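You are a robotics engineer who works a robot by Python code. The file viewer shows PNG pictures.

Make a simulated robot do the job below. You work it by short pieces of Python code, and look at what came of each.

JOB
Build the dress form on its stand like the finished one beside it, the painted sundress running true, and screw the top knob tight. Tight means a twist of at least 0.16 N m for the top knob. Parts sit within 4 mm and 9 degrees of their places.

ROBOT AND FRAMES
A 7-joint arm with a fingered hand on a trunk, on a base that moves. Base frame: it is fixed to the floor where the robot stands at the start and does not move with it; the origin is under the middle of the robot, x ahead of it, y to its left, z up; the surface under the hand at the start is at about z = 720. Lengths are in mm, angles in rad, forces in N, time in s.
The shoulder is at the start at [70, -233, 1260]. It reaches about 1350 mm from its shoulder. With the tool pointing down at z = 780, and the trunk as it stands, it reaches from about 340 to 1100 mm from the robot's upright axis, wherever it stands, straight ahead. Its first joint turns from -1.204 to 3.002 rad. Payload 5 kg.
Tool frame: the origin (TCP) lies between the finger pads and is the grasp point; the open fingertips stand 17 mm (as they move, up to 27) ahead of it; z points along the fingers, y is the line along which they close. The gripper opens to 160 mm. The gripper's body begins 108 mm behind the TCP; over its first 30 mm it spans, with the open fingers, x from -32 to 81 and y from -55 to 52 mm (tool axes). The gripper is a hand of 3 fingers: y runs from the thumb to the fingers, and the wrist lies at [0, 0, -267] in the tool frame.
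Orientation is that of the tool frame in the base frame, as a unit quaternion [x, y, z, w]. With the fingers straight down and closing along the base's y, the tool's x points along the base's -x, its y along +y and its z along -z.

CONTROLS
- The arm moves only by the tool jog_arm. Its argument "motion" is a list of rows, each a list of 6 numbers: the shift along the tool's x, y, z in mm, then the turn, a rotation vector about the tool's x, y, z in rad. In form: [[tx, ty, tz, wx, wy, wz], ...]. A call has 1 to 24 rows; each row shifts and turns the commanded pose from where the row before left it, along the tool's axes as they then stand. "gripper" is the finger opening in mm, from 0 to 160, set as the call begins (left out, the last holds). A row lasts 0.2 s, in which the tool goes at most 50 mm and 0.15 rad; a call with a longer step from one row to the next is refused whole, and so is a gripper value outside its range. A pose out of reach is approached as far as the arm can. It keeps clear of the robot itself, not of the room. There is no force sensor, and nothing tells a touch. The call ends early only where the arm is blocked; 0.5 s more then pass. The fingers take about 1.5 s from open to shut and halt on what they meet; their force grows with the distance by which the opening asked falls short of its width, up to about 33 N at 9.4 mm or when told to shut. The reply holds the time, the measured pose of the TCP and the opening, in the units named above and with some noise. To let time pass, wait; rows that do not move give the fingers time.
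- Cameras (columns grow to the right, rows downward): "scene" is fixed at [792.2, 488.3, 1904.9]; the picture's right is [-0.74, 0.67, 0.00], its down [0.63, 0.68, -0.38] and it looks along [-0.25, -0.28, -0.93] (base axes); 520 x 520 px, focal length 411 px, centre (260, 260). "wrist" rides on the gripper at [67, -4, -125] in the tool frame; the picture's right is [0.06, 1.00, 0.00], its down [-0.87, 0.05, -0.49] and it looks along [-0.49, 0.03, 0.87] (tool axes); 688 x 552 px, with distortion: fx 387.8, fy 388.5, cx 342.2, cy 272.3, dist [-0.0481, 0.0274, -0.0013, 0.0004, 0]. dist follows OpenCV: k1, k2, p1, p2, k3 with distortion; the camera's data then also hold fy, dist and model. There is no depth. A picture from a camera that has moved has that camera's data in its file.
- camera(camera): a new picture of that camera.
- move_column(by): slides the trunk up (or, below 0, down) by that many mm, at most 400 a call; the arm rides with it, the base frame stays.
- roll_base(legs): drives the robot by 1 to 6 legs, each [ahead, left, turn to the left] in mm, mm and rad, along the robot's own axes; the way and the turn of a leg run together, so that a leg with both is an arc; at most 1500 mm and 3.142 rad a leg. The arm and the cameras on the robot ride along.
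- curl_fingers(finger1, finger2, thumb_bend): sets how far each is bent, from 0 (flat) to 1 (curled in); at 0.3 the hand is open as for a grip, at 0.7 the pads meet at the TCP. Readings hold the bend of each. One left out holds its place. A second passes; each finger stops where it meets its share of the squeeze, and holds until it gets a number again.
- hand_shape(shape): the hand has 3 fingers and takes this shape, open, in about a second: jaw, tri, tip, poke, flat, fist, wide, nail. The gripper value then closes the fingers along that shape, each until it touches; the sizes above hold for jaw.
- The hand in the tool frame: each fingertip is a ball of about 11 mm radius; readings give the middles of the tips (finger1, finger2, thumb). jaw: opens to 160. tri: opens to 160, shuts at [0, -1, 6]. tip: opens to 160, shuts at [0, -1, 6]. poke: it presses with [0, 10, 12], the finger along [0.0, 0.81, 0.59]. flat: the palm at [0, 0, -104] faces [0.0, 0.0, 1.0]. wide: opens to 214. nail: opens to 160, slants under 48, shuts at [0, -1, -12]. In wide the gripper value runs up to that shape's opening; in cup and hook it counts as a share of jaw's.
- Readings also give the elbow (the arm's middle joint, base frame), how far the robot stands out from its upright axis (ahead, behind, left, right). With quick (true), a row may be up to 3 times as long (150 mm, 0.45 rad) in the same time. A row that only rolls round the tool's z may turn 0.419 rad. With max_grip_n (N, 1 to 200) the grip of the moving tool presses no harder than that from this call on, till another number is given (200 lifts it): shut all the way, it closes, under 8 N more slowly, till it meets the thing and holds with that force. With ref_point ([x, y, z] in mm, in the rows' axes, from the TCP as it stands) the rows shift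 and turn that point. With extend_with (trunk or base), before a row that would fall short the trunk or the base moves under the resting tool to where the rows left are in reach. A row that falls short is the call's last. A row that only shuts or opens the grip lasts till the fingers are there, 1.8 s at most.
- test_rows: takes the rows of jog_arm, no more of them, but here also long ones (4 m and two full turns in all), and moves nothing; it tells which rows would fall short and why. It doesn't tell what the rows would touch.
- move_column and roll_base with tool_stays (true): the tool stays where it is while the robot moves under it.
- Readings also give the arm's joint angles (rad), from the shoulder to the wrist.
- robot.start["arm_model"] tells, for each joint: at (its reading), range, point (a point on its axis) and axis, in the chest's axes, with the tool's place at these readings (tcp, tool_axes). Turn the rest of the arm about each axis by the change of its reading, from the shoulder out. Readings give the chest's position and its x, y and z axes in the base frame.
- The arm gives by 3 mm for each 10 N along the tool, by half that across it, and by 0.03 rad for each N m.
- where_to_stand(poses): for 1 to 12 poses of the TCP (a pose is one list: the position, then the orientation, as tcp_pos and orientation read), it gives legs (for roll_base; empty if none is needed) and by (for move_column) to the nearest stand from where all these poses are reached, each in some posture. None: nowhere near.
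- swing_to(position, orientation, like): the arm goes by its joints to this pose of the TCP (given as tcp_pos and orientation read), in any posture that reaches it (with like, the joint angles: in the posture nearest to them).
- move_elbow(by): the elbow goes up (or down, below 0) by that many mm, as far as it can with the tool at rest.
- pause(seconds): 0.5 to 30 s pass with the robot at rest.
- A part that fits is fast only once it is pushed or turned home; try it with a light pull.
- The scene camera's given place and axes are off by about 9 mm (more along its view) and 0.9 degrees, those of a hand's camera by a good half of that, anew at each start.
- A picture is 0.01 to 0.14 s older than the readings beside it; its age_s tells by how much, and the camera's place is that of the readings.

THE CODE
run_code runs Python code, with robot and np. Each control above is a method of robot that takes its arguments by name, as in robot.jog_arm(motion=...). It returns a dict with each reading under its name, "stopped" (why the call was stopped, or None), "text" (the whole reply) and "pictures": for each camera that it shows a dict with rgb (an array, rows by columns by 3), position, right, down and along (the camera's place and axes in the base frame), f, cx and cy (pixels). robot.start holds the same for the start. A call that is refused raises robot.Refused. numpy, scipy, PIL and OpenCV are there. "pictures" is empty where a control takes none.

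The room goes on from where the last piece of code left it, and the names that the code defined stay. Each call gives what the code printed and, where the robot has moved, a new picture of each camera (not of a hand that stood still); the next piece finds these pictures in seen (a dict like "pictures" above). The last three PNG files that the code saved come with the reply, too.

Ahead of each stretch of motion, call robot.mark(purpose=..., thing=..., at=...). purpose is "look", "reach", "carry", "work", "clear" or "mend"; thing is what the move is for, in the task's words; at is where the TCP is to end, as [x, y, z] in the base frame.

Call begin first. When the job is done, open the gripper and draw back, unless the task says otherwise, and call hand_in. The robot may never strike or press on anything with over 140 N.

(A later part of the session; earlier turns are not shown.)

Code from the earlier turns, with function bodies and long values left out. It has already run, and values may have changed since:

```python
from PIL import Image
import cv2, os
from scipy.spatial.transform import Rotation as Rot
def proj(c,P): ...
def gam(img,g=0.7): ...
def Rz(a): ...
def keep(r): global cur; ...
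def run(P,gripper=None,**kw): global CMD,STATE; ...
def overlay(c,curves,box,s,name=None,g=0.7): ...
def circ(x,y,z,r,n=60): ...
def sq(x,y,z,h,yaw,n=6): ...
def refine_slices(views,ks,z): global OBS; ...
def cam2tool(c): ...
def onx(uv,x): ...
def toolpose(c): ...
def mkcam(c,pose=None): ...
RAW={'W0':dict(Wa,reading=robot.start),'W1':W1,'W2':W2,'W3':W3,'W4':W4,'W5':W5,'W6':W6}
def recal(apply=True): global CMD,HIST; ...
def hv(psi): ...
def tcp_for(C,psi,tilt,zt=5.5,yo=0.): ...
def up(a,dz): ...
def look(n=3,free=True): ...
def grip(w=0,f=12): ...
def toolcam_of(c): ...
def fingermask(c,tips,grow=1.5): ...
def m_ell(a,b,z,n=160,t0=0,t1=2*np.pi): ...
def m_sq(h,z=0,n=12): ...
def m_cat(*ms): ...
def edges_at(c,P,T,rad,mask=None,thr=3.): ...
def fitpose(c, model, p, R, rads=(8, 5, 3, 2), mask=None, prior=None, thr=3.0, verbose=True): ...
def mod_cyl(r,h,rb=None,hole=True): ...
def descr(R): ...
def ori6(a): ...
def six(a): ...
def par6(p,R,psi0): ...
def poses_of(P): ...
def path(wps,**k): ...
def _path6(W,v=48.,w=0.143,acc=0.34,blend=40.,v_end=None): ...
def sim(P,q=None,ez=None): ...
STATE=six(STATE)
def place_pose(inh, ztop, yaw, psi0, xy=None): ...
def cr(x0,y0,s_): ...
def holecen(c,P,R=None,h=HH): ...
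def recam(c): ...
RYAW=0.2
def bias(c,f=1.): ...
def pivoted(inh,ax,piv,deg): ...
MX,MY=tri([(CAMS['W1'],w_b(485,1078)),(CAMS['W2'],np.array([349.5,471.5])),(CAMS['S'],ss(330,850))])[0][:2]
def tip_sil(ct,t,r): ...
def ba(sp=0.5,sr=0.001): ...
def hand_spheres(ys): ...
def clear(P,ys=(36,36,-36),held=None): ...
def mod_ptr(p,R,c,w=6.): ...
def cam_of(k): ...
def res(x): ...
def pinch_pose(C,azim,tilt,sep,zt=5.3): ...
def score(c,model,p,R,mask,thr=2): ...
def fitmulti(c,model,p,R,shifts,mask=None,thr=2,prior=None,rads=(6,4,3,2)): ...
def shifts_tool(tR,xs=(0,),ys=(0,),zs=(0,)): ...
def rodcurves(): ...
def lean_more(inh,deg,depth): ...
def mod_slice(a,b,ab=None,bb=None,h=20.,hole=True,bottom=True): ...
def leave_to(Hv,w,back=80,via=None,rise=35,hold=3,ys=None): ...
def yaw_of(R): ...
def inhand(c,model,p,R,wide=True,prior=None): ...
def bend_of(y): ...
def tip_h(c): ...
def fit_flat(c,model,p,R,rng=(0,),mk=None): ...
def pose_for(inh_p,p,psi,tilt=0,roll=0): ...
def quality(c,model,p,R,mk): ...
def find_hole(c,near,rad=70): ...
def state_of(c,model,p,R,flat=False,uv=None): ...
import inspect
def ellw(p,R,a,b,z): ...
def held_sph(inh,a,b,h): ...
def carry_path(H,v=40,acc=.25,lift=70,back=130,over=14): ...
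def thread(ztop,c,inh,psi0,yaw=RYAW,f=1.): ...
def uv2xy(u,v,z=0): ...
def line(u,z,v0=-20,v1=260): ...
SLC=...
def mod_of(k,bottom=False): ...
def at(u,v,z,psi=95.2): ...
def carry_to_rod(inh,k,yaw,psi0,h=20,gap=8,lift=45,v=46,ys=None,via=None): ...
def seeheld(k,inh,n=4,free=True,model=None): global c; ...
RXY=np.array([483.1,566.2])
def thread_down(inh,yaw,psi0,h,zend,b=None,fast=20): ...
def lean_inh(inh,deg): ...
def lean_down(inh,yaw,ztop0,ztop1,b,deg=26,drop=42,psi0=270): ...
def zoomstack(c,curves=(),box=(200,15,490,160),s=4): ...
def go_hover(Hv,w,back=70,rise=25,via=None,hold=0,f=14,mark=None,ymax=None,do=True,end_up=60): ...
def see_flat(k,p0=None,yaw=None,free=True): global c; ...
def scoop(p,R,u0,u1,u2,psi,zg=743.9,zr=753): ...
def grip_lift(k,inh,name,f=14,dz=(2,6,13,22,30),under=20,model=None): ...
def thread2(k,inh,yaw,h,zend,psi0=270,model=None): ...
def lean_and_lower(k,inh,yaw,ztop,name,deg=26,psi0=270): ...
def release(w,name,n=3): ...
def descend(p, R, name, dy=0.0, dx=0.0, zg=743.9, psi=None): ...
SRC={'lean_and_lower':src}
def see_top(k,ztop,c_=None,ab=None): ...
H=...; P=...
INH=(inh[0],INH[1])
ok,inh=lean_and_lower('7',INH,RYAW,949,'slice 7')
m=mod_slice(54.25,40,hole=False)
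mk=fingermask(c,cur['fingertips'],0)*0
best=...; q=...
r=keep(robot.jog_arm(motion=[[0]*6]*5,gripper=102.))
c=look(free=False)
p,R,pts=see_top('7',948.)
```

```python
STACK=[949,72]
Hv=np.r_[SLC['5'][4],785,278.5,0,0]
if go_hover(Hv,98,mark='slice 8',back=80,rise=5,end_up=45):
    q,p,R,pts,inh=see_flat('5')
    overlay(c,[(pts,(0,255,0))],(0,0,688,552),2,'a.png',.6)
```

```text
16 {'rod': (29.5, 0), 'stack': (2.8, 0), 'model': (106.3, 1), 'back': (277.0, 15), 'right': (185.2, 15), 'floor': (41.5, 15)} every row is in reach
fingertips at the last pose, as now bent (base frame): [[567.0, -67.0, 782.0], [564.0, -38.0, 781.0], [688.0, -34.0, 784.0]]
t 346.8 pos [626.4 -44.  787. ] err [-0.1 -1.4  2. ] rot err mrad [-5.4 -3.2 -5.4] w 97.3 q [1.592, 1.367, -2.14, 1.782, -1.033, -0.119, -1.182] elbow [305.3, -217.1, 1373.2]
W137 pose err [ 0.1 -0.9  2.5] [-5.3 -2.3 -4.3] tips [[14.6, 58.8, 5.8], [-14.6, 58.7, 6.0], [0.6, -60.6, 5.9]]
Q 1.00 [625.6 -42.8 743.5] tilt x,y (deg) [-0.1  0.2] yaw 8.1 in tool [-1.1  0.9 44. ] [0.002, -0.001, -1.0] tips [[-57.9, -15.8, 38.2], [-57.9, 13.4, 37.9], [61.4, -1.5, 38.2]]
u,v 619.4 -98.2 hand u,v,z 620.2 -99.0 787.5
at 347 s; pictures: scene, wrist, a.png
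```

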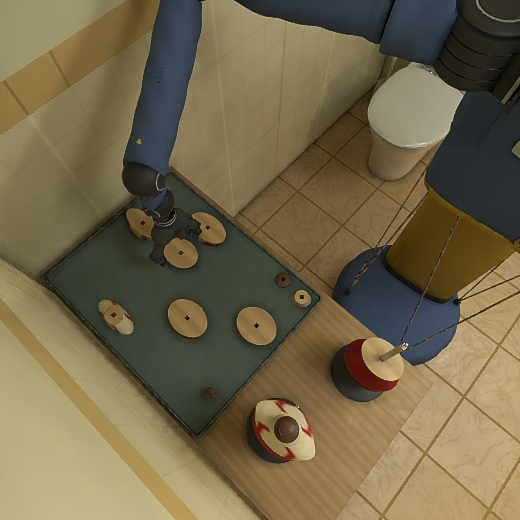

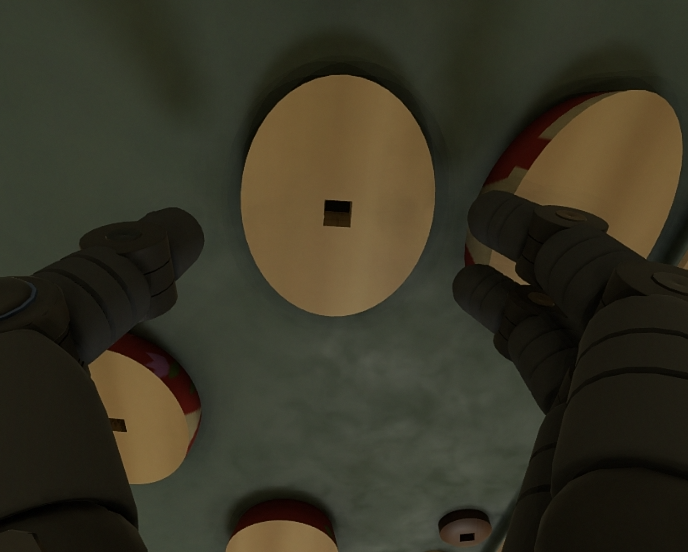

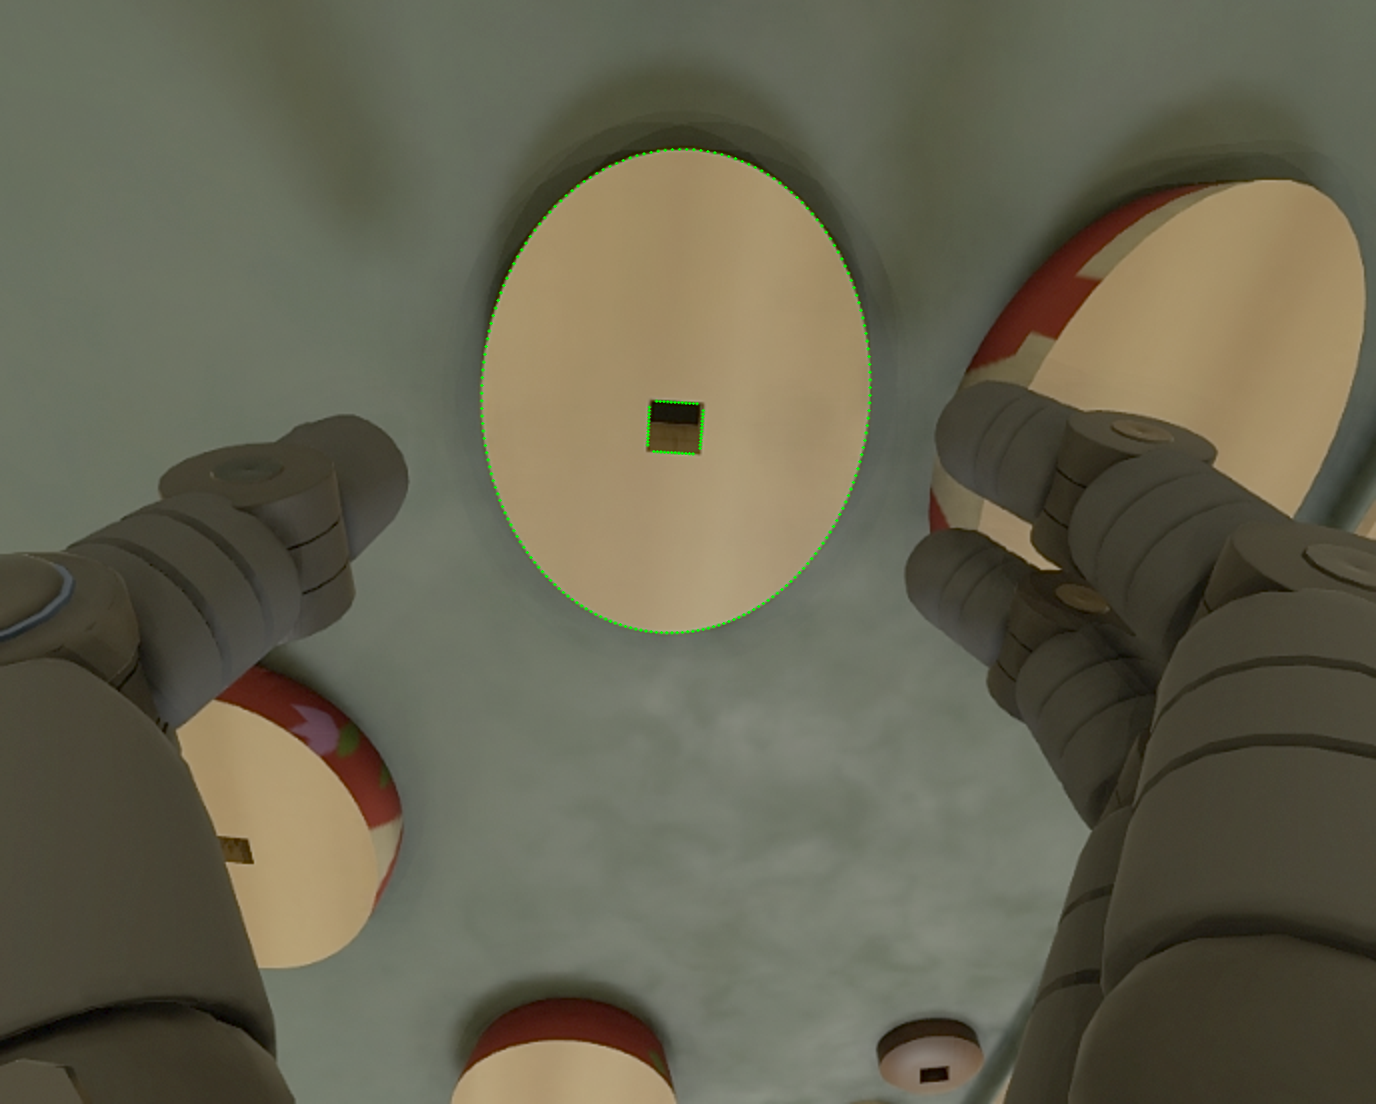

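```python
ALLC={}
def allcams():
    for k in RAW:
        if k not in ALLC:
            try:
                cc=cam_of(k);tips=RAW[k].get('reading',{}).get('fingertips')
                cc['mk']=fingermask(cc,tips,3) if tips is not None else np.zeros((552,688),np.uint8);ALLC[k]=cc
            except Exception as e: pass
    return ALLC
allcams()
def unwrap(cen,yaw,prof,keys,n=720,zs=None,top=1,blockers=()):
    # prof: list of (z,a,b); azimuth 180 (middle of the picture) is the thing's -x side
    pz,pa,pb=np.array(prof,float).T;zs=np.arange(pz.max()-.25,pz.min(),-.5) if zs is None else zs
    t=np.linspace(0,2*np.pi,n,endpoint=False);A=np.interp(zs,pz,pa)[:,None];B=np.interp(zs,pz,pb)[:,None]
    Pl=np.stack([B*np.cos(t),A*np.sin(t),zs[:,None]+0*t],-1);Pw=Pl@Rz(np.radians(yaw)).T+np.r_[cen[:2],0]
    N=np.cross(np.gradient(Pw,axis=1),-np.gradient(Pw,axis=0));N/=np.linalg.norm(N,axis=-1,keepdims=True)
    best=np.zeros(Pw.shape[:2]);out=np.zeros(Pw.shape,np.uint8);src=np.full(Pw.shape[:2],'',object)
    for k in keys:
        cc=ALLC[k];V=cc['position']-Pw;d=np.linalg.norm(V,axis=-1);cs=(N*V).sum(-1)/d;z=-(V@cc['along'])
        uv=proj(cc,Pw.reshape(-1,3)).reshape(Pw.shape[:2]+(2,));ok=(z>.55*d)&(uv[...,0]>2)&(uv[...,0]<685)&(uv[...,1]>2)&(uv[...,1]<549)&(cs>.12)
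        ui=np.clip(np.nan_to_num(uv),0,[687,551]).astype(int);ok&=cc['mk'][ui[...,1],ui[...,0]]==0
        sc=np.where(ok,cs/d,0);m=sc>best
        if m.any():
            im=cv2.remap(cc['rgb'],uv[...,0].astype(np.float32),uv[...,1].astype(np.float32),cv2.INTER_LINEAR);out[m]=im[m];best[m]=sc[m];src[m]=k
    return out,src
keys=list(ALLC)
def kn(k): return int(k[1:])
early=[k for k in keys]
rows=[]
def sl_prof(k): a,b,ab,bb=SLC[k][:4];return [(723.4,ab,bb),(743.4,a,b)]
cur11=uv2xy(745,63.2)
for k,cen,yw,ks in(('2',(648,-203),5,keys),('3',(508.8,-53.5),5,keys),('11',cur11,4.1,[k for k in keys if kn(k)>=80]),('12',SLC['12'][4],5,keys),('5',(625.6,-42.8),8.2,keys)):
    im,src=unwrap(np.array(cen),yw,sl_prof(k),ks);rows+= [im,np.zeros((4,720,3),np.uint8)]
prof=[(930,51.5,37.25),(950,54.25,40),(970,58.35,44.75),(990,62.25,49.75),(1010,65.5,47.4),(1030,68.2,40.65),(1050,71,32),(1070,29,26)]
im,src=unwrap(np.array([MX,MY]),4,prof,keys);print(set(src.ravel()))
Image.fromarray(gam(np.vstack(rows+[np.zeros((10,720,3),np.uint8),im]),.55)).resize((1440,2*(44*5+10+im.shape[0])),Image.BICUBIC).save('a.png')
```

```text
{'', 'W35', 'W33', 'W34', 'W0', 'W2', 'W1', 'W3'}
at 347 s; pictures: a.png
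```

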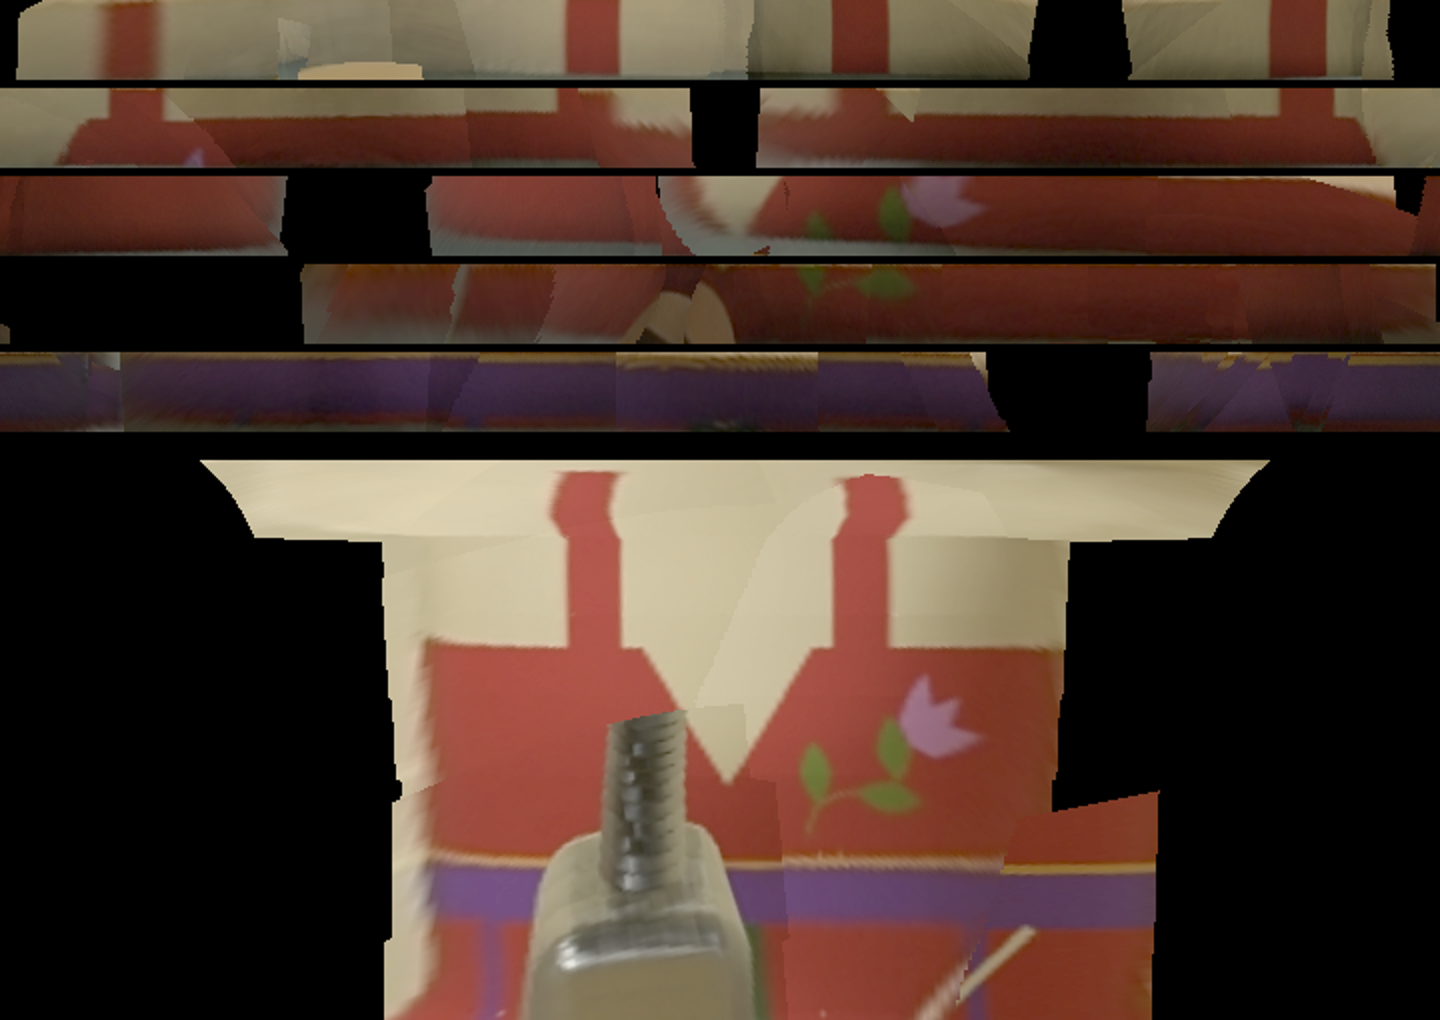

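```python
q,p,R,pts,inh=state_of(c,mod_of('5'),np.r_[625.6,-42.8,743.],Rz(np.radians(8.1)),flat=True)
descend(p,R,'slice 8',dy=0.5,zg=744.2)
q,p,R,pts,inh=see_flat('5',p,yaw_of(R),free=False)
ok=False
if q>.9 and inh[0][2]<3:
    ok,INH=grip_lift('5',inh,'slice 8',under=22);print(cur['fingertips'])
if ok:
    H,P,ok,cl=carry_to_rod(INH,'5',RYAW,270,v=46);print(ok)
if ok and cl['rod'][0]>6 and cl['model'][0]>30:
    robot.mark(purpose='carry',thing='slice 8',at=H[:3].tolist());run(P)
    q,p,R,pts,inh=seeheld('5',INH)
```

```text
Q 1.00 [625.6 -42.8 743.5] tilt x,y (deg) [-0.1  0.2] yaw 8.1 in tool [-1.1  0.9 44. ] [0.002, -0.001, -1.0] tips [[-57.9, -15.8, 38.2], [-57.9, 13.4, 37.9], [61.4, -1.5, 38.2]]
t 348.2 pos [625.3 -42.4 744.2] err [-0.8 -0.6  2.5] rot err mrad [-7.  -1.9  4.1] w 97.3 q [1.51, 1.332, -2.135, 1.74, -0.958, -0.126, -1.19] elbow [321.7, -210.6, 1358.4]
W138 pose err [-0.4 -0.3  2.2] [-6.  -1.7  4. ] tips [[14.6, 58.8, 5.8], [-14.6, 58.7, 6.0], [0.6, -60.6, 5.9]]
Q 0.94 [624.8 -42.5 743.5] tilt x,y (deg) [-0.1  0.3] yaw 8.3 in tool [0.3 0.9 0.4] [0.001, -0.0, -1.0] tips [[-57.9, -14.3, -5.4], [-57.9, 14.9, -5.7], [61.5, -0.2, -5.5]]
u,v 618.6 -97.9 hand u,v,z 619.4 -97.5 743.9
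t 349.2 w 79.7 tips [[15.1, 51.0, 6.1], [-15.7, 51.3, 6.1], [-0.1, -51.8, 4.7]] bend [0.5, 0.5, 0.5] None
t 350.7 pos [626.1 -41.7 775.5] err [0.  0.1 3.8] rot err mrad [-4.1 -1.7  4.1] w 79.6 q [1.545, 1.363, -2.103, 1.775, -1.023, -0.126, -1.185] elbow [306.9, -218.1, 1365.6]
W139 pose err [ 0.1 -0.1  3.5] [-4.1 -2.2  3.8] tips [[14.9, 49.1, 5.8], [-14.7, 49.9, 5.6], [-0.1, -51.8, 4.7]]
Q 0.93 rel rod [ 143.  -609.6 -340. ] top 775.2 tilt x,y (deg) [-0.4 -0.1] yaw 8.2 in tool [ 0.6  0.4 -0. ] slip [ 0.3 -0.4 -0.4] [ 0.3 -0.2 -0. ] w 79.6
[[14.9, 49.1, 5.8], [-14.7, 49.9, 5.6], [-0.1, -51.8, 4.7]]
20 {'rod': (9.9, 17), 'stack': (157.1, 12), 'model': (139.6, 15), 'back': (282.0, 0), 'right': (191.2, 0), 'floor': (39.3, 0)} every row is in reach
fingertips at the last pose, as now bent (base frame): [[432.0, 553.0, 1138.0], [432.0, 583.0, 1137.0], [534.0, 568.0, 1138.0]]
True
t 355.8 pos [ 481.6  567.4 1143.8] err [-1.6 -0.2  0.6] rot err mrad [ 0.2 -0.8  3.4] w 79.1 q [2.103, 0.417, -1.869, 2.351, -1.183, 0.295, 0.489] elbow [565.7, 174.1, 1649.1]
W140 pose err [-1.7 -0.   1. ] [ 0.4 -1.3  4.1] tips [[14.9, 49.1, 5.8], [-14.7, 49.9, 5.6], [-0.1, -51.8, 4.7]]
Q 0.85 rel rod [-1.5  0.3 29.4] top 1144.6 tilt x,y (deg) [-0.2 -0.2] yaw 0.3 in tool [ 0.4  0.2 -0.4] slip [-0.3 -0.2 -0.4] [ 0.1 -0.2  0.2] w 79.1
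at 356 s; pictures: scene, wrist
```

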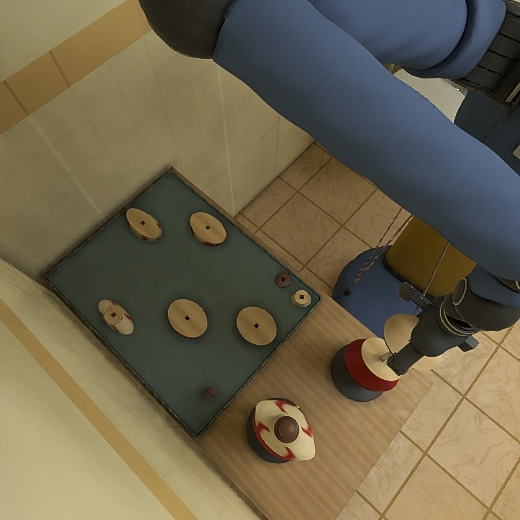

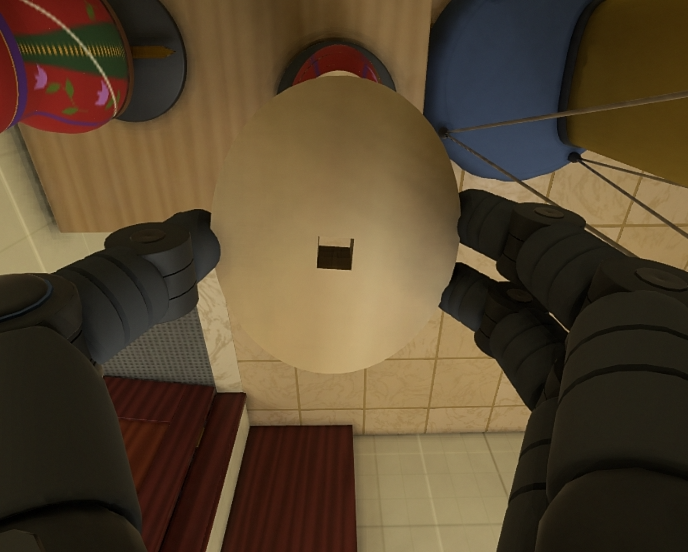

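```python
INH=inh
ok,inh=thread2('5',INH,RYAW,20,1020);print(ok,cur['fingertips'])
if ok:
    release(108,'slice 8',3)
    c=look(free=False)
    p,R,pts=see_top('5',969.)
    overlay(c,[(pts,(0,255,0))],(200,10,480,330),3,'a.png',.6)
```

```text
t 356.9 pos [ 482.7  568.3 1122.9] err [-1.6  1.2  0.9] rot err mrad [ 3.6 -2.4  0.7] w 79.1 q [2.075, 0.405, -1.899, 2.349, -1.169, 0.25, 0.487] elbow [575.6, 183.0, 1636.2]
W141 pose err [-1.7  0.8  1.2] [ 4.  -2.1  1.5] tips [[14.9, 49.1, 5.8], [-14.7, 49.9, 5.6], [-0.1, -51.8, 4.7]]
Q 0.89 rel rod [-0.4  0.6  8.5] top 1123.7 tilt x,y (deg) [-0.1 -0.2] yaw 0.3 in tool [ 0.3  0.2 -0.5] slip [-0.  -0.  -0.1] [-0.  0. -0.] w 79.1
offset to correct [ 0.7 -1.4]
t 359.5 pos [ 484.4  566.3 1019.3] err [-0.5  0.4  1. ] rot err mrad [-3.5  4.6  0.7] w 67.5 q [1.918, 0.368, -1.998, 2.321, -1.145, 0.052, 0.461] elbow [612.0, 204.4, 1559.2]
W142 pose err [-0.5  0.4  0.8] [-2.8  3.9  1.4] tips [[15.0, 43.4, 3.3], [-15.3, 43.5, 2.7], [0.3, -48.0, 2.2]]
Q 0.33 [ 483.   566.  1029.1] tilt x,y (deg) [-6.4 14.9] yaw 2.5 in tool [ 0.4  1.5 -9.9] [-0.25, 0.12, -0.961] tips [[-43.7, -10.1, -11.4], [-42.3, 19.1, -3.2], [47.8, 2.3, -17.6]]
Q 0.33 rel rod [  0.2  -1.  -86.1] top 1029.1 tilt x,y (deg) [-6.4 14.9] yaw 2.5 in tool [ 0.4  1.5 -9.9] slip [ 0.   1.4 -9.5] [ 6.3 15.1 -2. ] w 67.5
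False [[15.0, 43.4, 3.3], [-15.3, 43.5, 2.7], [0.3, -48.0, 2.2]]
at 359 s; pictures: scene, wrist
```

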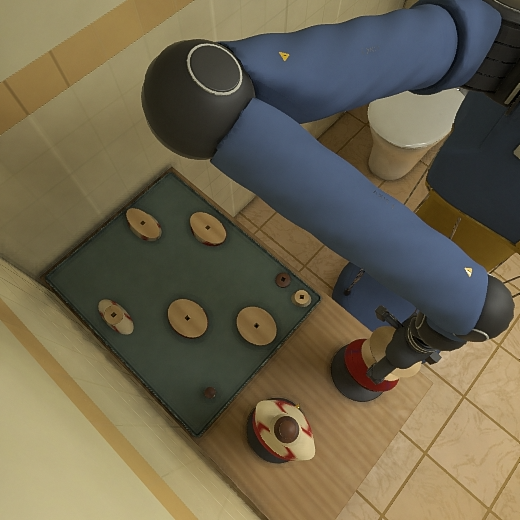

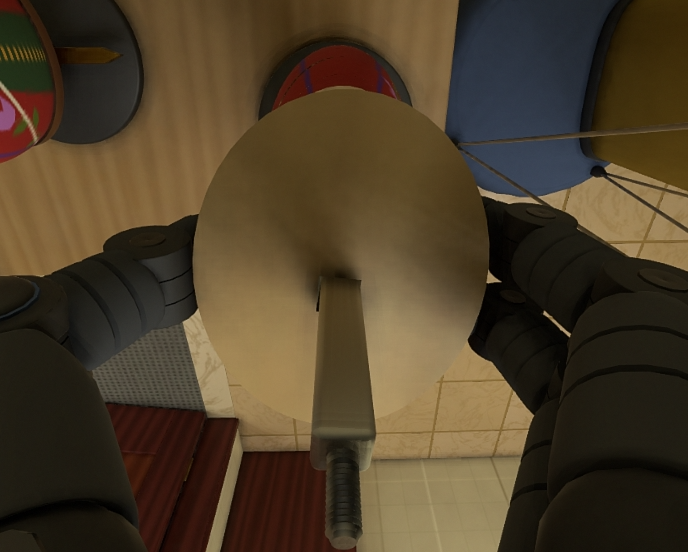

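```python
release(108,'slice 8',4)
c=look(free=False)
RXY=np.array([482.6,566.9])
p,R,pts=see_top('5',969.)
overlay(c,[(pts,(0,255,0))],(200,10,480,330),3,'a.png',.6)
```

```text
released 360.8 107.1 [[15.3, 65.3, 6.2], [-14.5, 65.1, 7.0], [-0.2, -65.6, 4.8]]
W143 pose err [-0.6  0.9  0.7] [-1.1  3.9  1.2] tips [[15.3, 65.3, 6.2], [-14.5, 65.1, 7.0], [-0.2, -65.6, 4.8]]
fit n 167 med 0.11 inl 0.95 sd [0.2 0.  0.2 0.2 1.1 0.6]
top [482.8 567.8 969. ] tilt x,y (deg) [-0.1  0.2] yaw -1.1
at 361 s; pictures: scene, wrist, a.png
```

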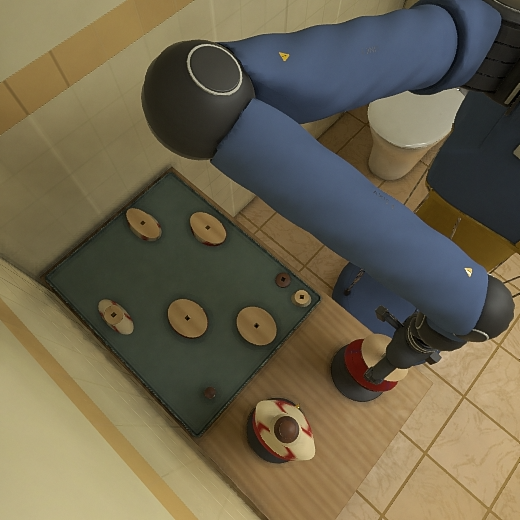

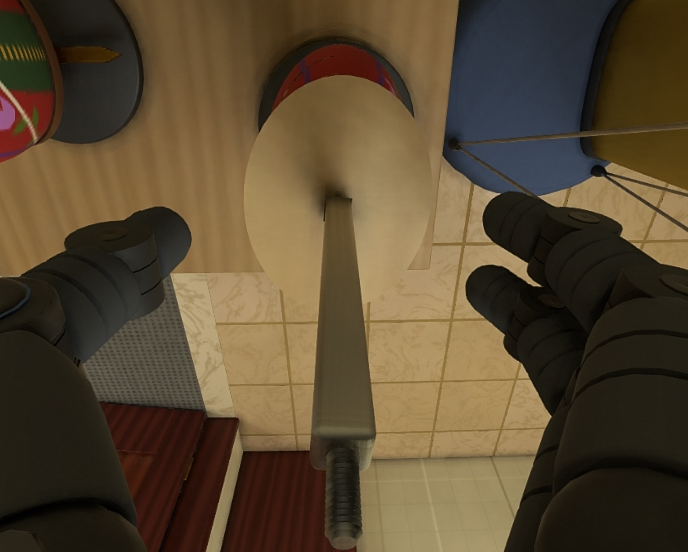

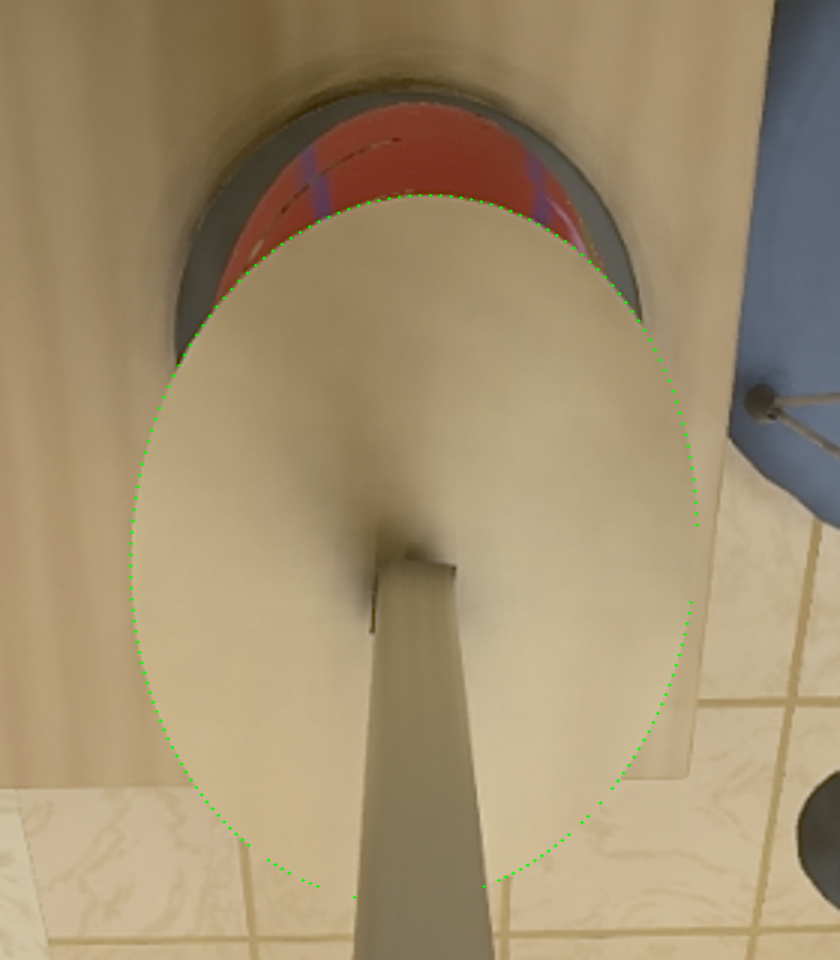

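```python
RXY=np.array([482.7,567.2]);STACK=[969,72]
def fetch(k,name,w,psi,yaw,p0=None,dy=0.,under=22,rise=25,zg=744.1,yaw0=None):
    Hv=np.r_[SLC[k][4] if p0 is None else p0[:2],785,psi,0,0]
    if not go_hover(Hv,w,mark=name,back=80,rise=rise,end_up=45): return False,None
    q,p,R,pts,inh=see_flat(k,p0,yaw0)
    if q<.9: return False,inh
    descend(p,R,name,dy=dy,zg=zg)
    q,p,R,pts,inh=see_flat(k,p,yaw_of(R),free=False)
    if not(q>.88 and inh[0][2]<3): return False,inh
    ok,I=grip_lift(k,inh,name,under=under);print(cur['fingertips'])
    if not ok: return False,I
    H,P,ok,cl=carry_to_rod(I,k,yaw,270,v=46)
    if not(ok and cl['rod'][0]>6 and cl['model'][0]>30 and cl['stack'][0]>10): return False,I
    robot.mark(purpose='carry',thing=name,at=H[:3].tolist());run(P)
    q,p,R,pts,inh=seeheld(k,I)
    return q>.8 and np.linalg.norm(inh[0]-I[0])<2.5,inh
ok,INH=fetch('12','slice 9',109,275,RYAW);print(ok)
```

```text
11 {'rod': (11.6, 0), 'stack': (33.0, 2), 'model': (97.1, 4), 'back': (264.2, 10), 'right': (508.0, 10), 'floor': (41.3, 10)} every row is in reach
fingertips at the last pose, as now bent (base frame): [[544.0, 258.0, 780.0], [542.0, 288.0, 780.0], [674.0, 285.0, 782.0]]
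t 363.5 pos [608.  278.  786.6] err [-0.3 -2.2  1.6] rot err mrad [-2.7 -2.9 -6.6] w 107.1 q [1.651, 0.909, -2.225, 2.065, -1.019, -0.23, -0.428] elbow [509.6, -64.1, 1377.0]
W144 pose err [-0.8 -1.3  2. ] [-2.5 -2.3 -6.1] tips [[15.3, 65.3, 6.2], [-14.5, 65.1, 7.0], [-0.2, -65.6, 4.8]]
Q 1.00 [608.6 279.7 743.2] tilt x,y (deg) [-0.1  0.1] yaw 4.7 in tool [-0.9 -1.  43.7] [0.001, -0.001, -1.0] tips [[-66.4, -16.1, 37.5], [-66.1, 13.7, 36.6], [64.5, -0.7, 39.0]]
u,v 631.0 224.5 hand u,v,z 629.9 223.8 787.0
t 365.4 pos [609.4 280.7 743.5] err [ 0.1 -0.3  1.4] rot err mrad [-4.2 -1.6 -1.5] w 107.1 q [1.56, 0.899, -2.19, 2.009, -0.997, -0.267, -0.468] elbow [513.1, -59.5, 1341.5]
W145 pose err [-0.5 -0.9  1.6] [-3.4 -2.1 -0.9] tips [[15.3, 65.3, 6.2], [-14.5, 65.1, 7.0], [-0.2, -65.6, 4.8]]
Q 1.00 [608.3 280.5 743.5] tilt x,y (deg) [-0.1  0.1] yaw 4.7 in tool [-0.4  0.5  0.2] [0.002, -0.0, -1.0] tips [[-64.8, -15.6, -6.0], [-64.6, 14.2, -6.8], [66.1, -0.2, -4.6]]
u,v 630.8 225.3 hand u,v,z 631.3 224.9 743.7
t 366.7 w 89.6 tips [[15.3, 53.7, 6.1], [-15.1, 54.0, 6.6], [0.2, -58.7, 5.6]] bend [0.48, 0.48, 0.47] None
t 368.1 pos [609.9 280.4 774.4] err [ 0.6 -0.6  2.3] rot err mrad [-1.4 -1.5 -1.5] w 89.5 q [1.599, 0.918, -2.171, 2.047, -1.042, -0.246, -0.443] elbow [507.7, -68.5, 1355.5]
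W146 pose err [ 0.1 -1.1  2.1] [-2.4 -2.1 -0.9] tips [[15.3, 53.7, 6.1], [-15.1, 54.0, 6.6], [0.4, -58.6, 4.6]]
Q 0.99 rel rod [ 127.1 -286.6 -340.9] top 774.3 tilt x,y (deg) [-0.6  0.7] yaw 4.9 in tool [-0.4 -0.5 -0.1] slip [-0.1 -1.1 -0.3] [ 0.4  0.7 -0.2] w 89.5
[[15.3, 53.7, 6.1], [-15.1, 54.0, 6.6], [0.4, -58.6, 4.6]]
15 {'rod': (9.9, 12), 'stack': (79.2, 6), 'model': (108.2, 7), 'back': (268.1, 0), 'right': (510.6, 0), 'floor': (40.3, 0)} every row is in reach
fingertips at the last pose, as now bent (base frame): [[428.0, 552.0, 1138.0], [428.0, 582.0, 1138.0], [540.0, 566.0, 1138.0]]
t 372.2 pos [ 481.7  567.6 1142.9] err [-0.6  1.  -0.2] rot err mrad [ 1.1 -1.5 -4.6] w 89.4 q [2.14, 0.431, -1.874, 2.354, -1.157, 0.325, 0.497] elbow [556.3, 165.4, 1648.3]
W147 pose err [-0.4  0.9 -0.4] [ 1.2 -0.6 -3.7] tips [[15.3, 53.7, 6.1], [-15.1, 54.0, 6.6], [0.4, -58.6, 4.6]]
Q 0.84 rel rod [-0.3  1.2 27.8] top 1143.0 tilt x,y (deg) [0. 0.] yaw -0.1 in tool [-0.7 -0.6 -0.3] slip [-0.3 -0.1 -0.2] [-0.   0.1  0. ] w 89.4
True
at 372 s; pictures: scene, wrist
```

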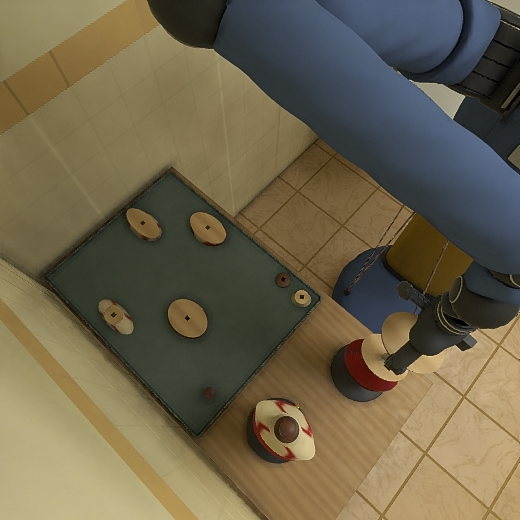

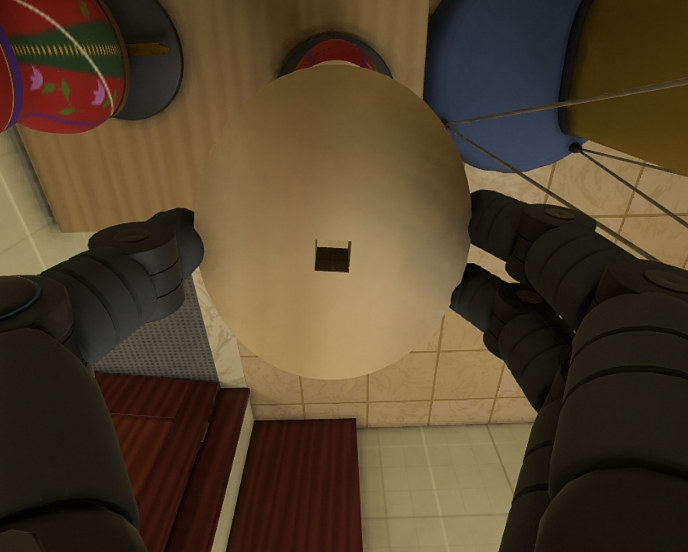

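```python
SRC['thread2']=inspect.getsource(thread2).replace("b=np.r_[.35*e+.65*np.array([.6,.9]),0,0,0,0]","b=np.r_[.55*e+.45*np.array([1.2,-.1]),0,0,0,0]").replace("STATE+np.r_[.9*dx","STATE+np.r_[.75*dx")
exec(SRC['thread2'],globals())
ok,inh=thread2('12',INH,RYAW,20,1021);print(ok,cur['fingertips'])
if ok:
    release(116,'slice 9',3)
    c=look(free=False)
    p,R,pts=see_top('12',989.)
```

```text
t 373.4 pos [ 483.3  567.  1121.9] err [ 0.5  1.1 -0.2] rot err mrad [-0.1 -0.8 -5.3] w 89.4 q [2.108, 0.426, -1.89, 2.356, -1.154, 0.281, 0.497] elbow [564.5, 171.4, 1631.6]
W148 pose err [ 0.2  0.8 -0.7] [ 1.   0.7 -5. ] tips [[15.3, 53.7, 6.1], [-15.1, 54.0, 6.6], [0.4, -58.6, 4.6]]
Q 0.82 rel rod [0.8 0.5 6.7] top 1121.9 tilt x,y (deg) [0.  0.1] yaw -0.0 in tool [-0.8 -0.6 -0.4] slip [-0.   0.  -0.2] [ 0.   0.2 -0.1] w 89.4
offset to correct [-0.9 -0.3]
t 376.1 pos [ 481.4  564.6 1021.5] err [-0.7 -1.1  0.2] rot err mrad [-0.1  2.  -5.3] w 89.7 q [1.958, 0.384, -1.997, 2.344, -1.117, 0.073, 0.485] elbow [600.9, 197.0, 1558.4]
W149 pose err [-0.4 -0.8  0.2] [ 0.4  1.3 -5.5] tips [[15.3, 53.7, 6.1], [-15.1, 54.0, 6.6], [0.1, -59.8, 5.2]]
Q 0.71 [ 482.6  565.7 1021.8] tilt x,y (deg) [0.  0.1] yaw -0.1 in tool [-0.8 -0.9 -0.4] [-0.013, 0.008, -1.0] tips [[-54.7, -15.8, -6.3], [-54.9, 14.6, -6.4], [58.9, -1.1, -6.0]]
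Q 0.71 rel rod [ -0.2  -1.3 -93.4] top 1021.8 tilt x,y (deg) [0.  0.1] yaw -0.1 in tool [-0.8 -0.9 -0.4] slip [-0.  -0.2 -0.1] [ 0.1  0.1 -0. ] w 89.7
True [[15.3, 53.7, 6.1], [-15.1, 54.0, 6.6], [0.1, -59.8, 5.2]]
released 377.9 113.4 [[15.2, 67.7, 7.2], [-15.3, 68.1, 7.4], [0.6, -69.2, 5.6]]
W150 pose err [-0.3  1.4  0.2] [ 1.2  1.6 -5.3] tips [[15.2, 67.7, 7.2], [-15.3, 68.1, 7.4], [0.6, -69.2, 5.6]]
fit n 171 med 0.11 inl 0.95 sd [0.3 0.  0.1 0.1 1.1 0.8]
top [482.8 568.1 988.8] tilt x,y (deg) [-0.1 -0.1] yaw -0.9
at 378 s; pictures: scene, wrist
```

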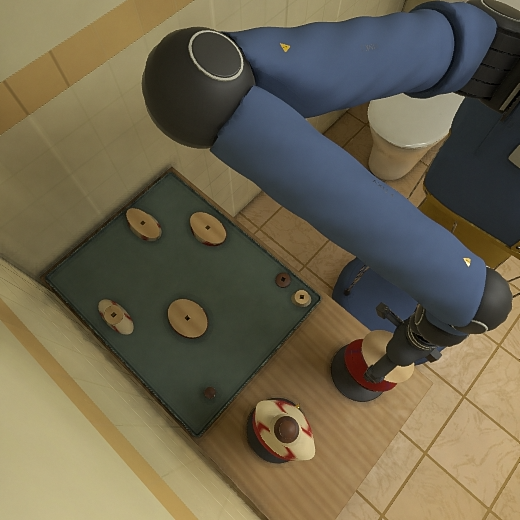

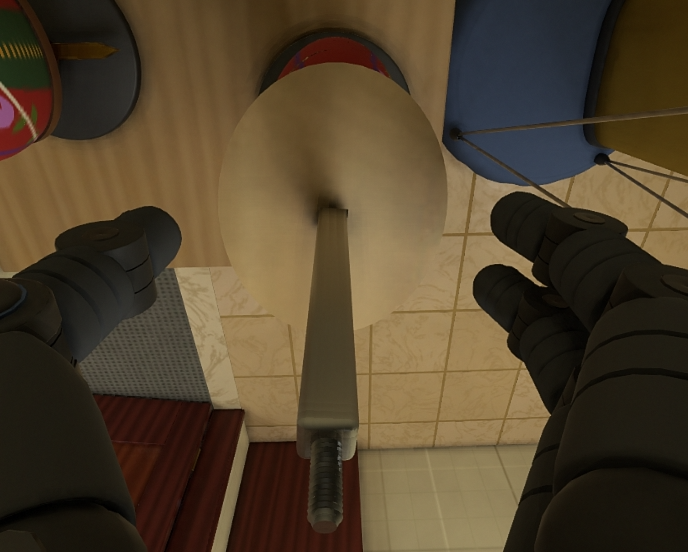

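```python
STACK=[989,72]
ok,INH=fetch('11','slice 10',106,274.2,RYAW,p0=uv2xy(745,63.2,743),yaw0=4.1,under=16,zg=743.9);print(ok)
```

```text
15 {'rod': (14.3, 0), 'stack': (17.1, 0), 'model': (93.2, 4), 'back': (148.8, 14), 'right': (346.1, 14), 'floor': (41.6, 14)} every row is in reach
fingertips at the last pose, as now bent (base frame): [[669.0, 108.0, 780.0], [667.0, 138.0, 780.0], [806.0, 133.0, 782.0]]
t 382.1 pos [735.7 128.2 786.8] err [-0.7 -1.   1.8] rot err mrad [-5.7 -0.2 -2.6] w 103.7 q [1.609, 1.03, -2.145, 1.712, -1.035, -0.063, -0.833] elbow [463.7, -111.9, 1375.1]
W151 pose err [-1.1 -0.5  1.4] [-5.2 -0.2 -2.1] tips [[14.4, 63.3, 5.8], [-15.0, 62.7, 7.1], [-0.5, -64.9, 5.2]]
Q 0.99 [737.6 129.3 743.2] tilt x,y (deg) [-0.   0.3] yaw 4.5 in tool [-0.7 -2.3 43.2] [-0.0, 0.001, -1.0] tips [[-65.7, -14.6, 37.5], [-64.9, 14.8, 36.2], [62.6, -0.7, 38.0]]
u,v 746.2 63.3 hand u,v,z 743.9 62.8 786.4
t 383.9 pos [738.8 129.6 743.7] err [ 0.1 -0.2  1.2] rot err mrad [-2.8 -0.1  1.3] w 103.7 q [1.524, 0.995, -2.14, 1.642, -0.969, -0.075, -0.867] elbow [475.8, -99.3, 1356.6]
W152 pose err [ 0.5 -0.2  2. ] [-2.2  0.2  1. ] tips [[14.4, 63.3, 5.8], [-15.0, 62.7, 7.1], [-0.5, -64.9, 5.2]]
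Q 0.94 [738.4 130.6 743.7] tilt x,y (deg) [-0.1  0.3] yaw 4.6 in tool [-1.1  0.8  0.9] [-0.003, 0.002, -1.0] tips [[-62.5, -15.5, -4.8], [-61.9, 13.9, -6.0], [65.7, -0.6, -4.5]]
u,v 747.0 64.5 hand u,v,z 747.8 63.4 744.5
t 384.9 w 91.4 tips [[15.0, 56.4, 6.1], [-14.2, 57.2, 7.3], [0.4, -57.3, 5.5]] bend [0.47, 0.47, 0.48] None
t 386.3 pos [737.1 128.  775.6] err [-1.6 -1.8  3.1] rot err mrad [-2.8 -0.1  1.3] w 91.1 q [1.557, 1.016, -2.126, 1.676, -1.009, -0.073, -0.859] elbow [468.1, -106.3, 1370.5]
W153 pose err [-1.  -1.   2.7] [-3.3  0.1  1.1] tips [[15.0, 56.4, 6.1], [-14.8, 56.1, 5.7], [0.4, -57.3, 5.5]]
Q 0.94 rel rod [ 254.2 -437.  -341.5] top 773.7 tilt x,y (deg) [-0.1 -0.3] yaw 4.9 in tool [-1.2  0.6  1.4] slip [-0.1 -0.2  0.6] [-0.  -0.6 -0.2] w 91.1
[[15.0, 56.4, 6.1], [-14.8, 56.1, 5.7], [0.4, -57.3, 5.5]]
18 {'rod': (10.1, 15), 'stack': (107.5, 10), 'model': (108.8, 10), 'back': (154.7, 0), 'right': (350.2, 0), 'floor': (38.8, 0)} every row is in reach
fingertips at the last pose, as now bent (base frame): [[427.0, 551.0, 1139.0], [427.0, 581.0, 1139.0], [540.0, 566.0, 1140.0]]
t 391.1 pos [ 484.   566.2 1144.1] err [ 0.6  0.4 -0.5] rot err mrad [-3.7  0.7  1. ] w 90.6 q [2.107, 0.408, -1.888, 2.349, -1.175, 0.29, 0.492] elbow [566.8, 180.5, 1657.6]
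W154 pose err [0.8 0.7 0.3] [-3.   0.3  1.8] tips [[15.9, 55.9, 6.7], [-14.8, 56.1, 5.7], [0.4, -57.3, 5.5]]
Q 0.89 rel rod [ 1.1  1.1 27.9] top 1143.1 tilt x,y (deg) [0.2 0.2] yaw 0.5 in tool [-1.7  0.3  1.8] slip [-0.5 -0.3  0.4] [-0.2 -0.  -0.2] w 90.6
True
at 391 s; pictures: scene, wrist
```

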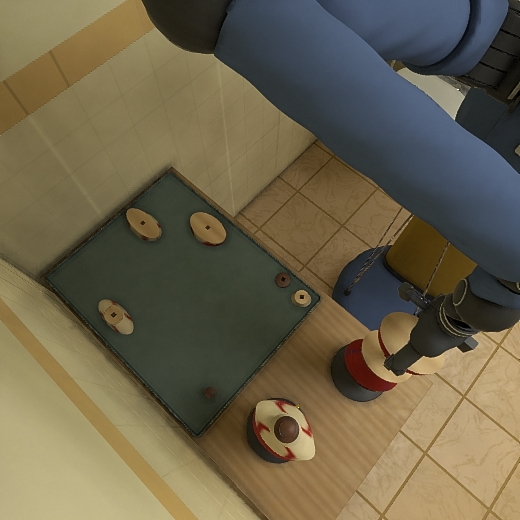

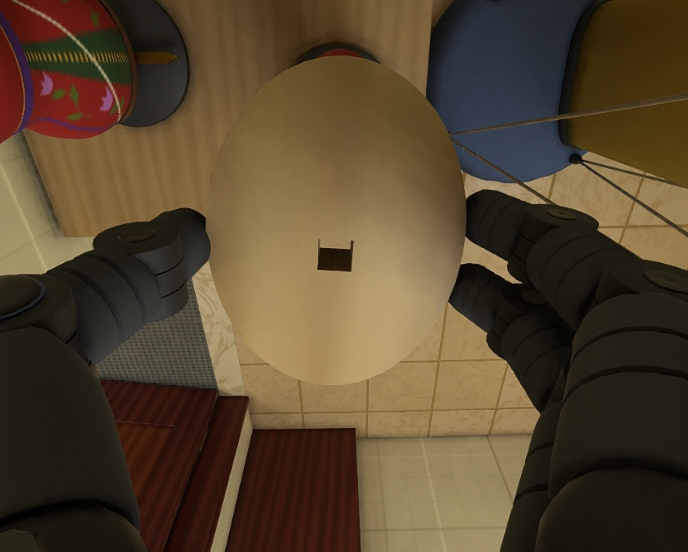

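```python
ok,inh=thread2('11',INH,RYAW,20,1017);print(ok,cur['fingertips'])
if ok:
    release(112,'slice 10',3)
    c=look(free=False)
    p,R,pts=see_top('11',1009.)
```

```text
t 392.2 pos [ 482.3  565.4 1124.7] err [-0.8  0.3  0.5] rot err mrad [-3.6  0.6 -2. ] w 90.6 q [2.077, 0.403, -1.902, 2.351, -1.173, 0.25, 0.504] elbow [575.0, 181.4, 1640.5]
W155 pose err [-0.8  0.1  0.8] [-3.6  1.9 -2.9] tips [[15.9, 55.9, 6.7], [-14.8, 56.1, 5.7], [0.4, -57.3, 5.5]]
Q 0.90 rel rod [-0.8 -0.1  8. ] top 1123.2 tilt x,y (deg) [0.1 0.2] yaw 0.0 in tool [-1.7  0.3  1.8] slip [-0.  0. -0.] [ 0.  0. -0.] w 90.6
offset to correct [0.7 0.3]
t 394.8 pos [ 482.9  566.9 1019.8] err [-0.7  1.5  1.8] rot err mrad [-3.6  3.4 -2. ] w 90.3 q [1.92, 0.361, -2.009, 2.325, -1.138, 0.04, 0.483] elbow [614.3, 208.0, 1563.6]
W156 pose err [-0.9  0.5  1.4] [-3.5  3.5 -2.6] tips [[15.9, 55.9, 6.7], [-14.8, 56.1, 5.7], [0.4, -57.3, 5.5]]
Q 0.75 [ 482.2  567.6 1017.4] tilt x,y (deg) [ 0.6 -0. ] yaw -0.2 in tool [-1.7  0.4  2. ] [0.012, -0.008, -1.0] tips [[-55.5, -17.5, -4.9], [-55.6, 13.2, -4.3], [57.8, -2.2, -3.0]]
Q 0.75 rel rod [ -0.6   0.6 -97.8] top 1017.4 tilt x,y (deg) [ 0.6 -0. ] yaw -0.2 in tool [-1.7  0.4  2. ] slip [-0.   0.2  0.2] [-0.4 -0.2  0.3] w 90.3
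True [[15.9, 55.9, 6.7], [-14.8, 56.1, 5.7], [0.4, -57.3, 5.5]]
released 396.5 111.2 [[15.2, 65.9, 6.8], [-15.4, 65.7, 5.8], [0.3, -68.6, 5.2]]
W157 pose err [-0.5  0.4  1.8] [-3.2  1.6 -2.6] tips [[15.2, 65.9, 6.8], [-15.4, 65.7, 5.8], [0.3, -68.6, 5.2]]
fit n 178 med 0.15 inl 0.96 sd [0.3 0.  0.1 0.1 1.1 0.6]
top [ 482.2  567.8 1009.5] tilt x,y (deg) [0.3 0.6] yaw -0.2
at 397 s; pictures: scene, wrist
```

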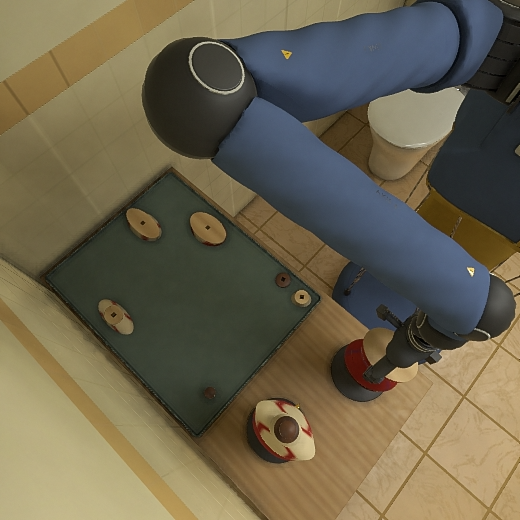

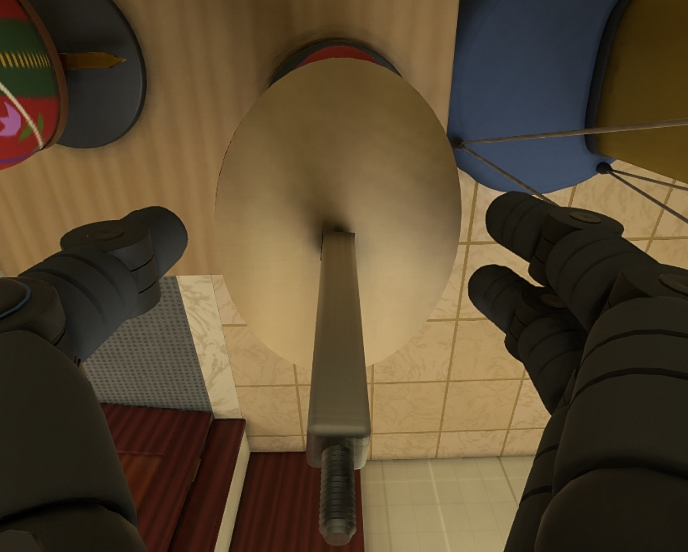

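```python
STACK=[1009.5,70]
Hv=np.r_[508.8,-55,785,185,0,0]
if go_hover(Hv,144,mark='slice 11',back=80,rise=25,end_up=45):
    q,p,R,pts,inh=see_flat('3')
    overlay(c,[(pts,(0,255,0))],(0,0,688,552),2,'a.png',.6)
```

```text
17 {'rod': (11.1, 0), 'stack': (2.4, 0), 'model': (100.1, 0), 'back': (353.9, 0), 'right': (180.0, 16), 'floor': (43.0, 16)} every row is in reach
fingertips at the last pose, as now bent (base frame): [[488.0, 8.0, 780.0], [517.0, 11.0, 781.0], [514.0, -124.0, 782.0]]
t 401.0 pos [508.1 -56.3 787. ] err [-0.7 -1.3  2. ] rot err mrad [-0.1  2.  -3.2] w 144.7 q [1.646, 1.559, -2.229, 1.97, -1.028, -0.222, 0.417] elbow [205.0, -249.7, 1375.9]
W158 pose err [-0.6 -1.4  2.9] [-1.1  3.2 -2.6] tips [[15.5, 83.1, 7.0], [-14.8, 83.4, 7.0], [-0.7, -84.5, 4.8]]
Q 0.94 [509.1 -53.  742.5] tilt x,y (deg) [0.7 0. ] yaw 4.8 in tool [-1.3  3.4 45.4] [-0.008, -0.001, -1.0] tips [[-17.2, 79.8, 38.1], [13.1, 80.1, 38.4], [-0.9, -87.8, 40.7]]
u,v 502.4 -98.1 hand u,v,z 501.2 -101.4 787.9
at 401 s; pictures: scene, wrist, a.png
```

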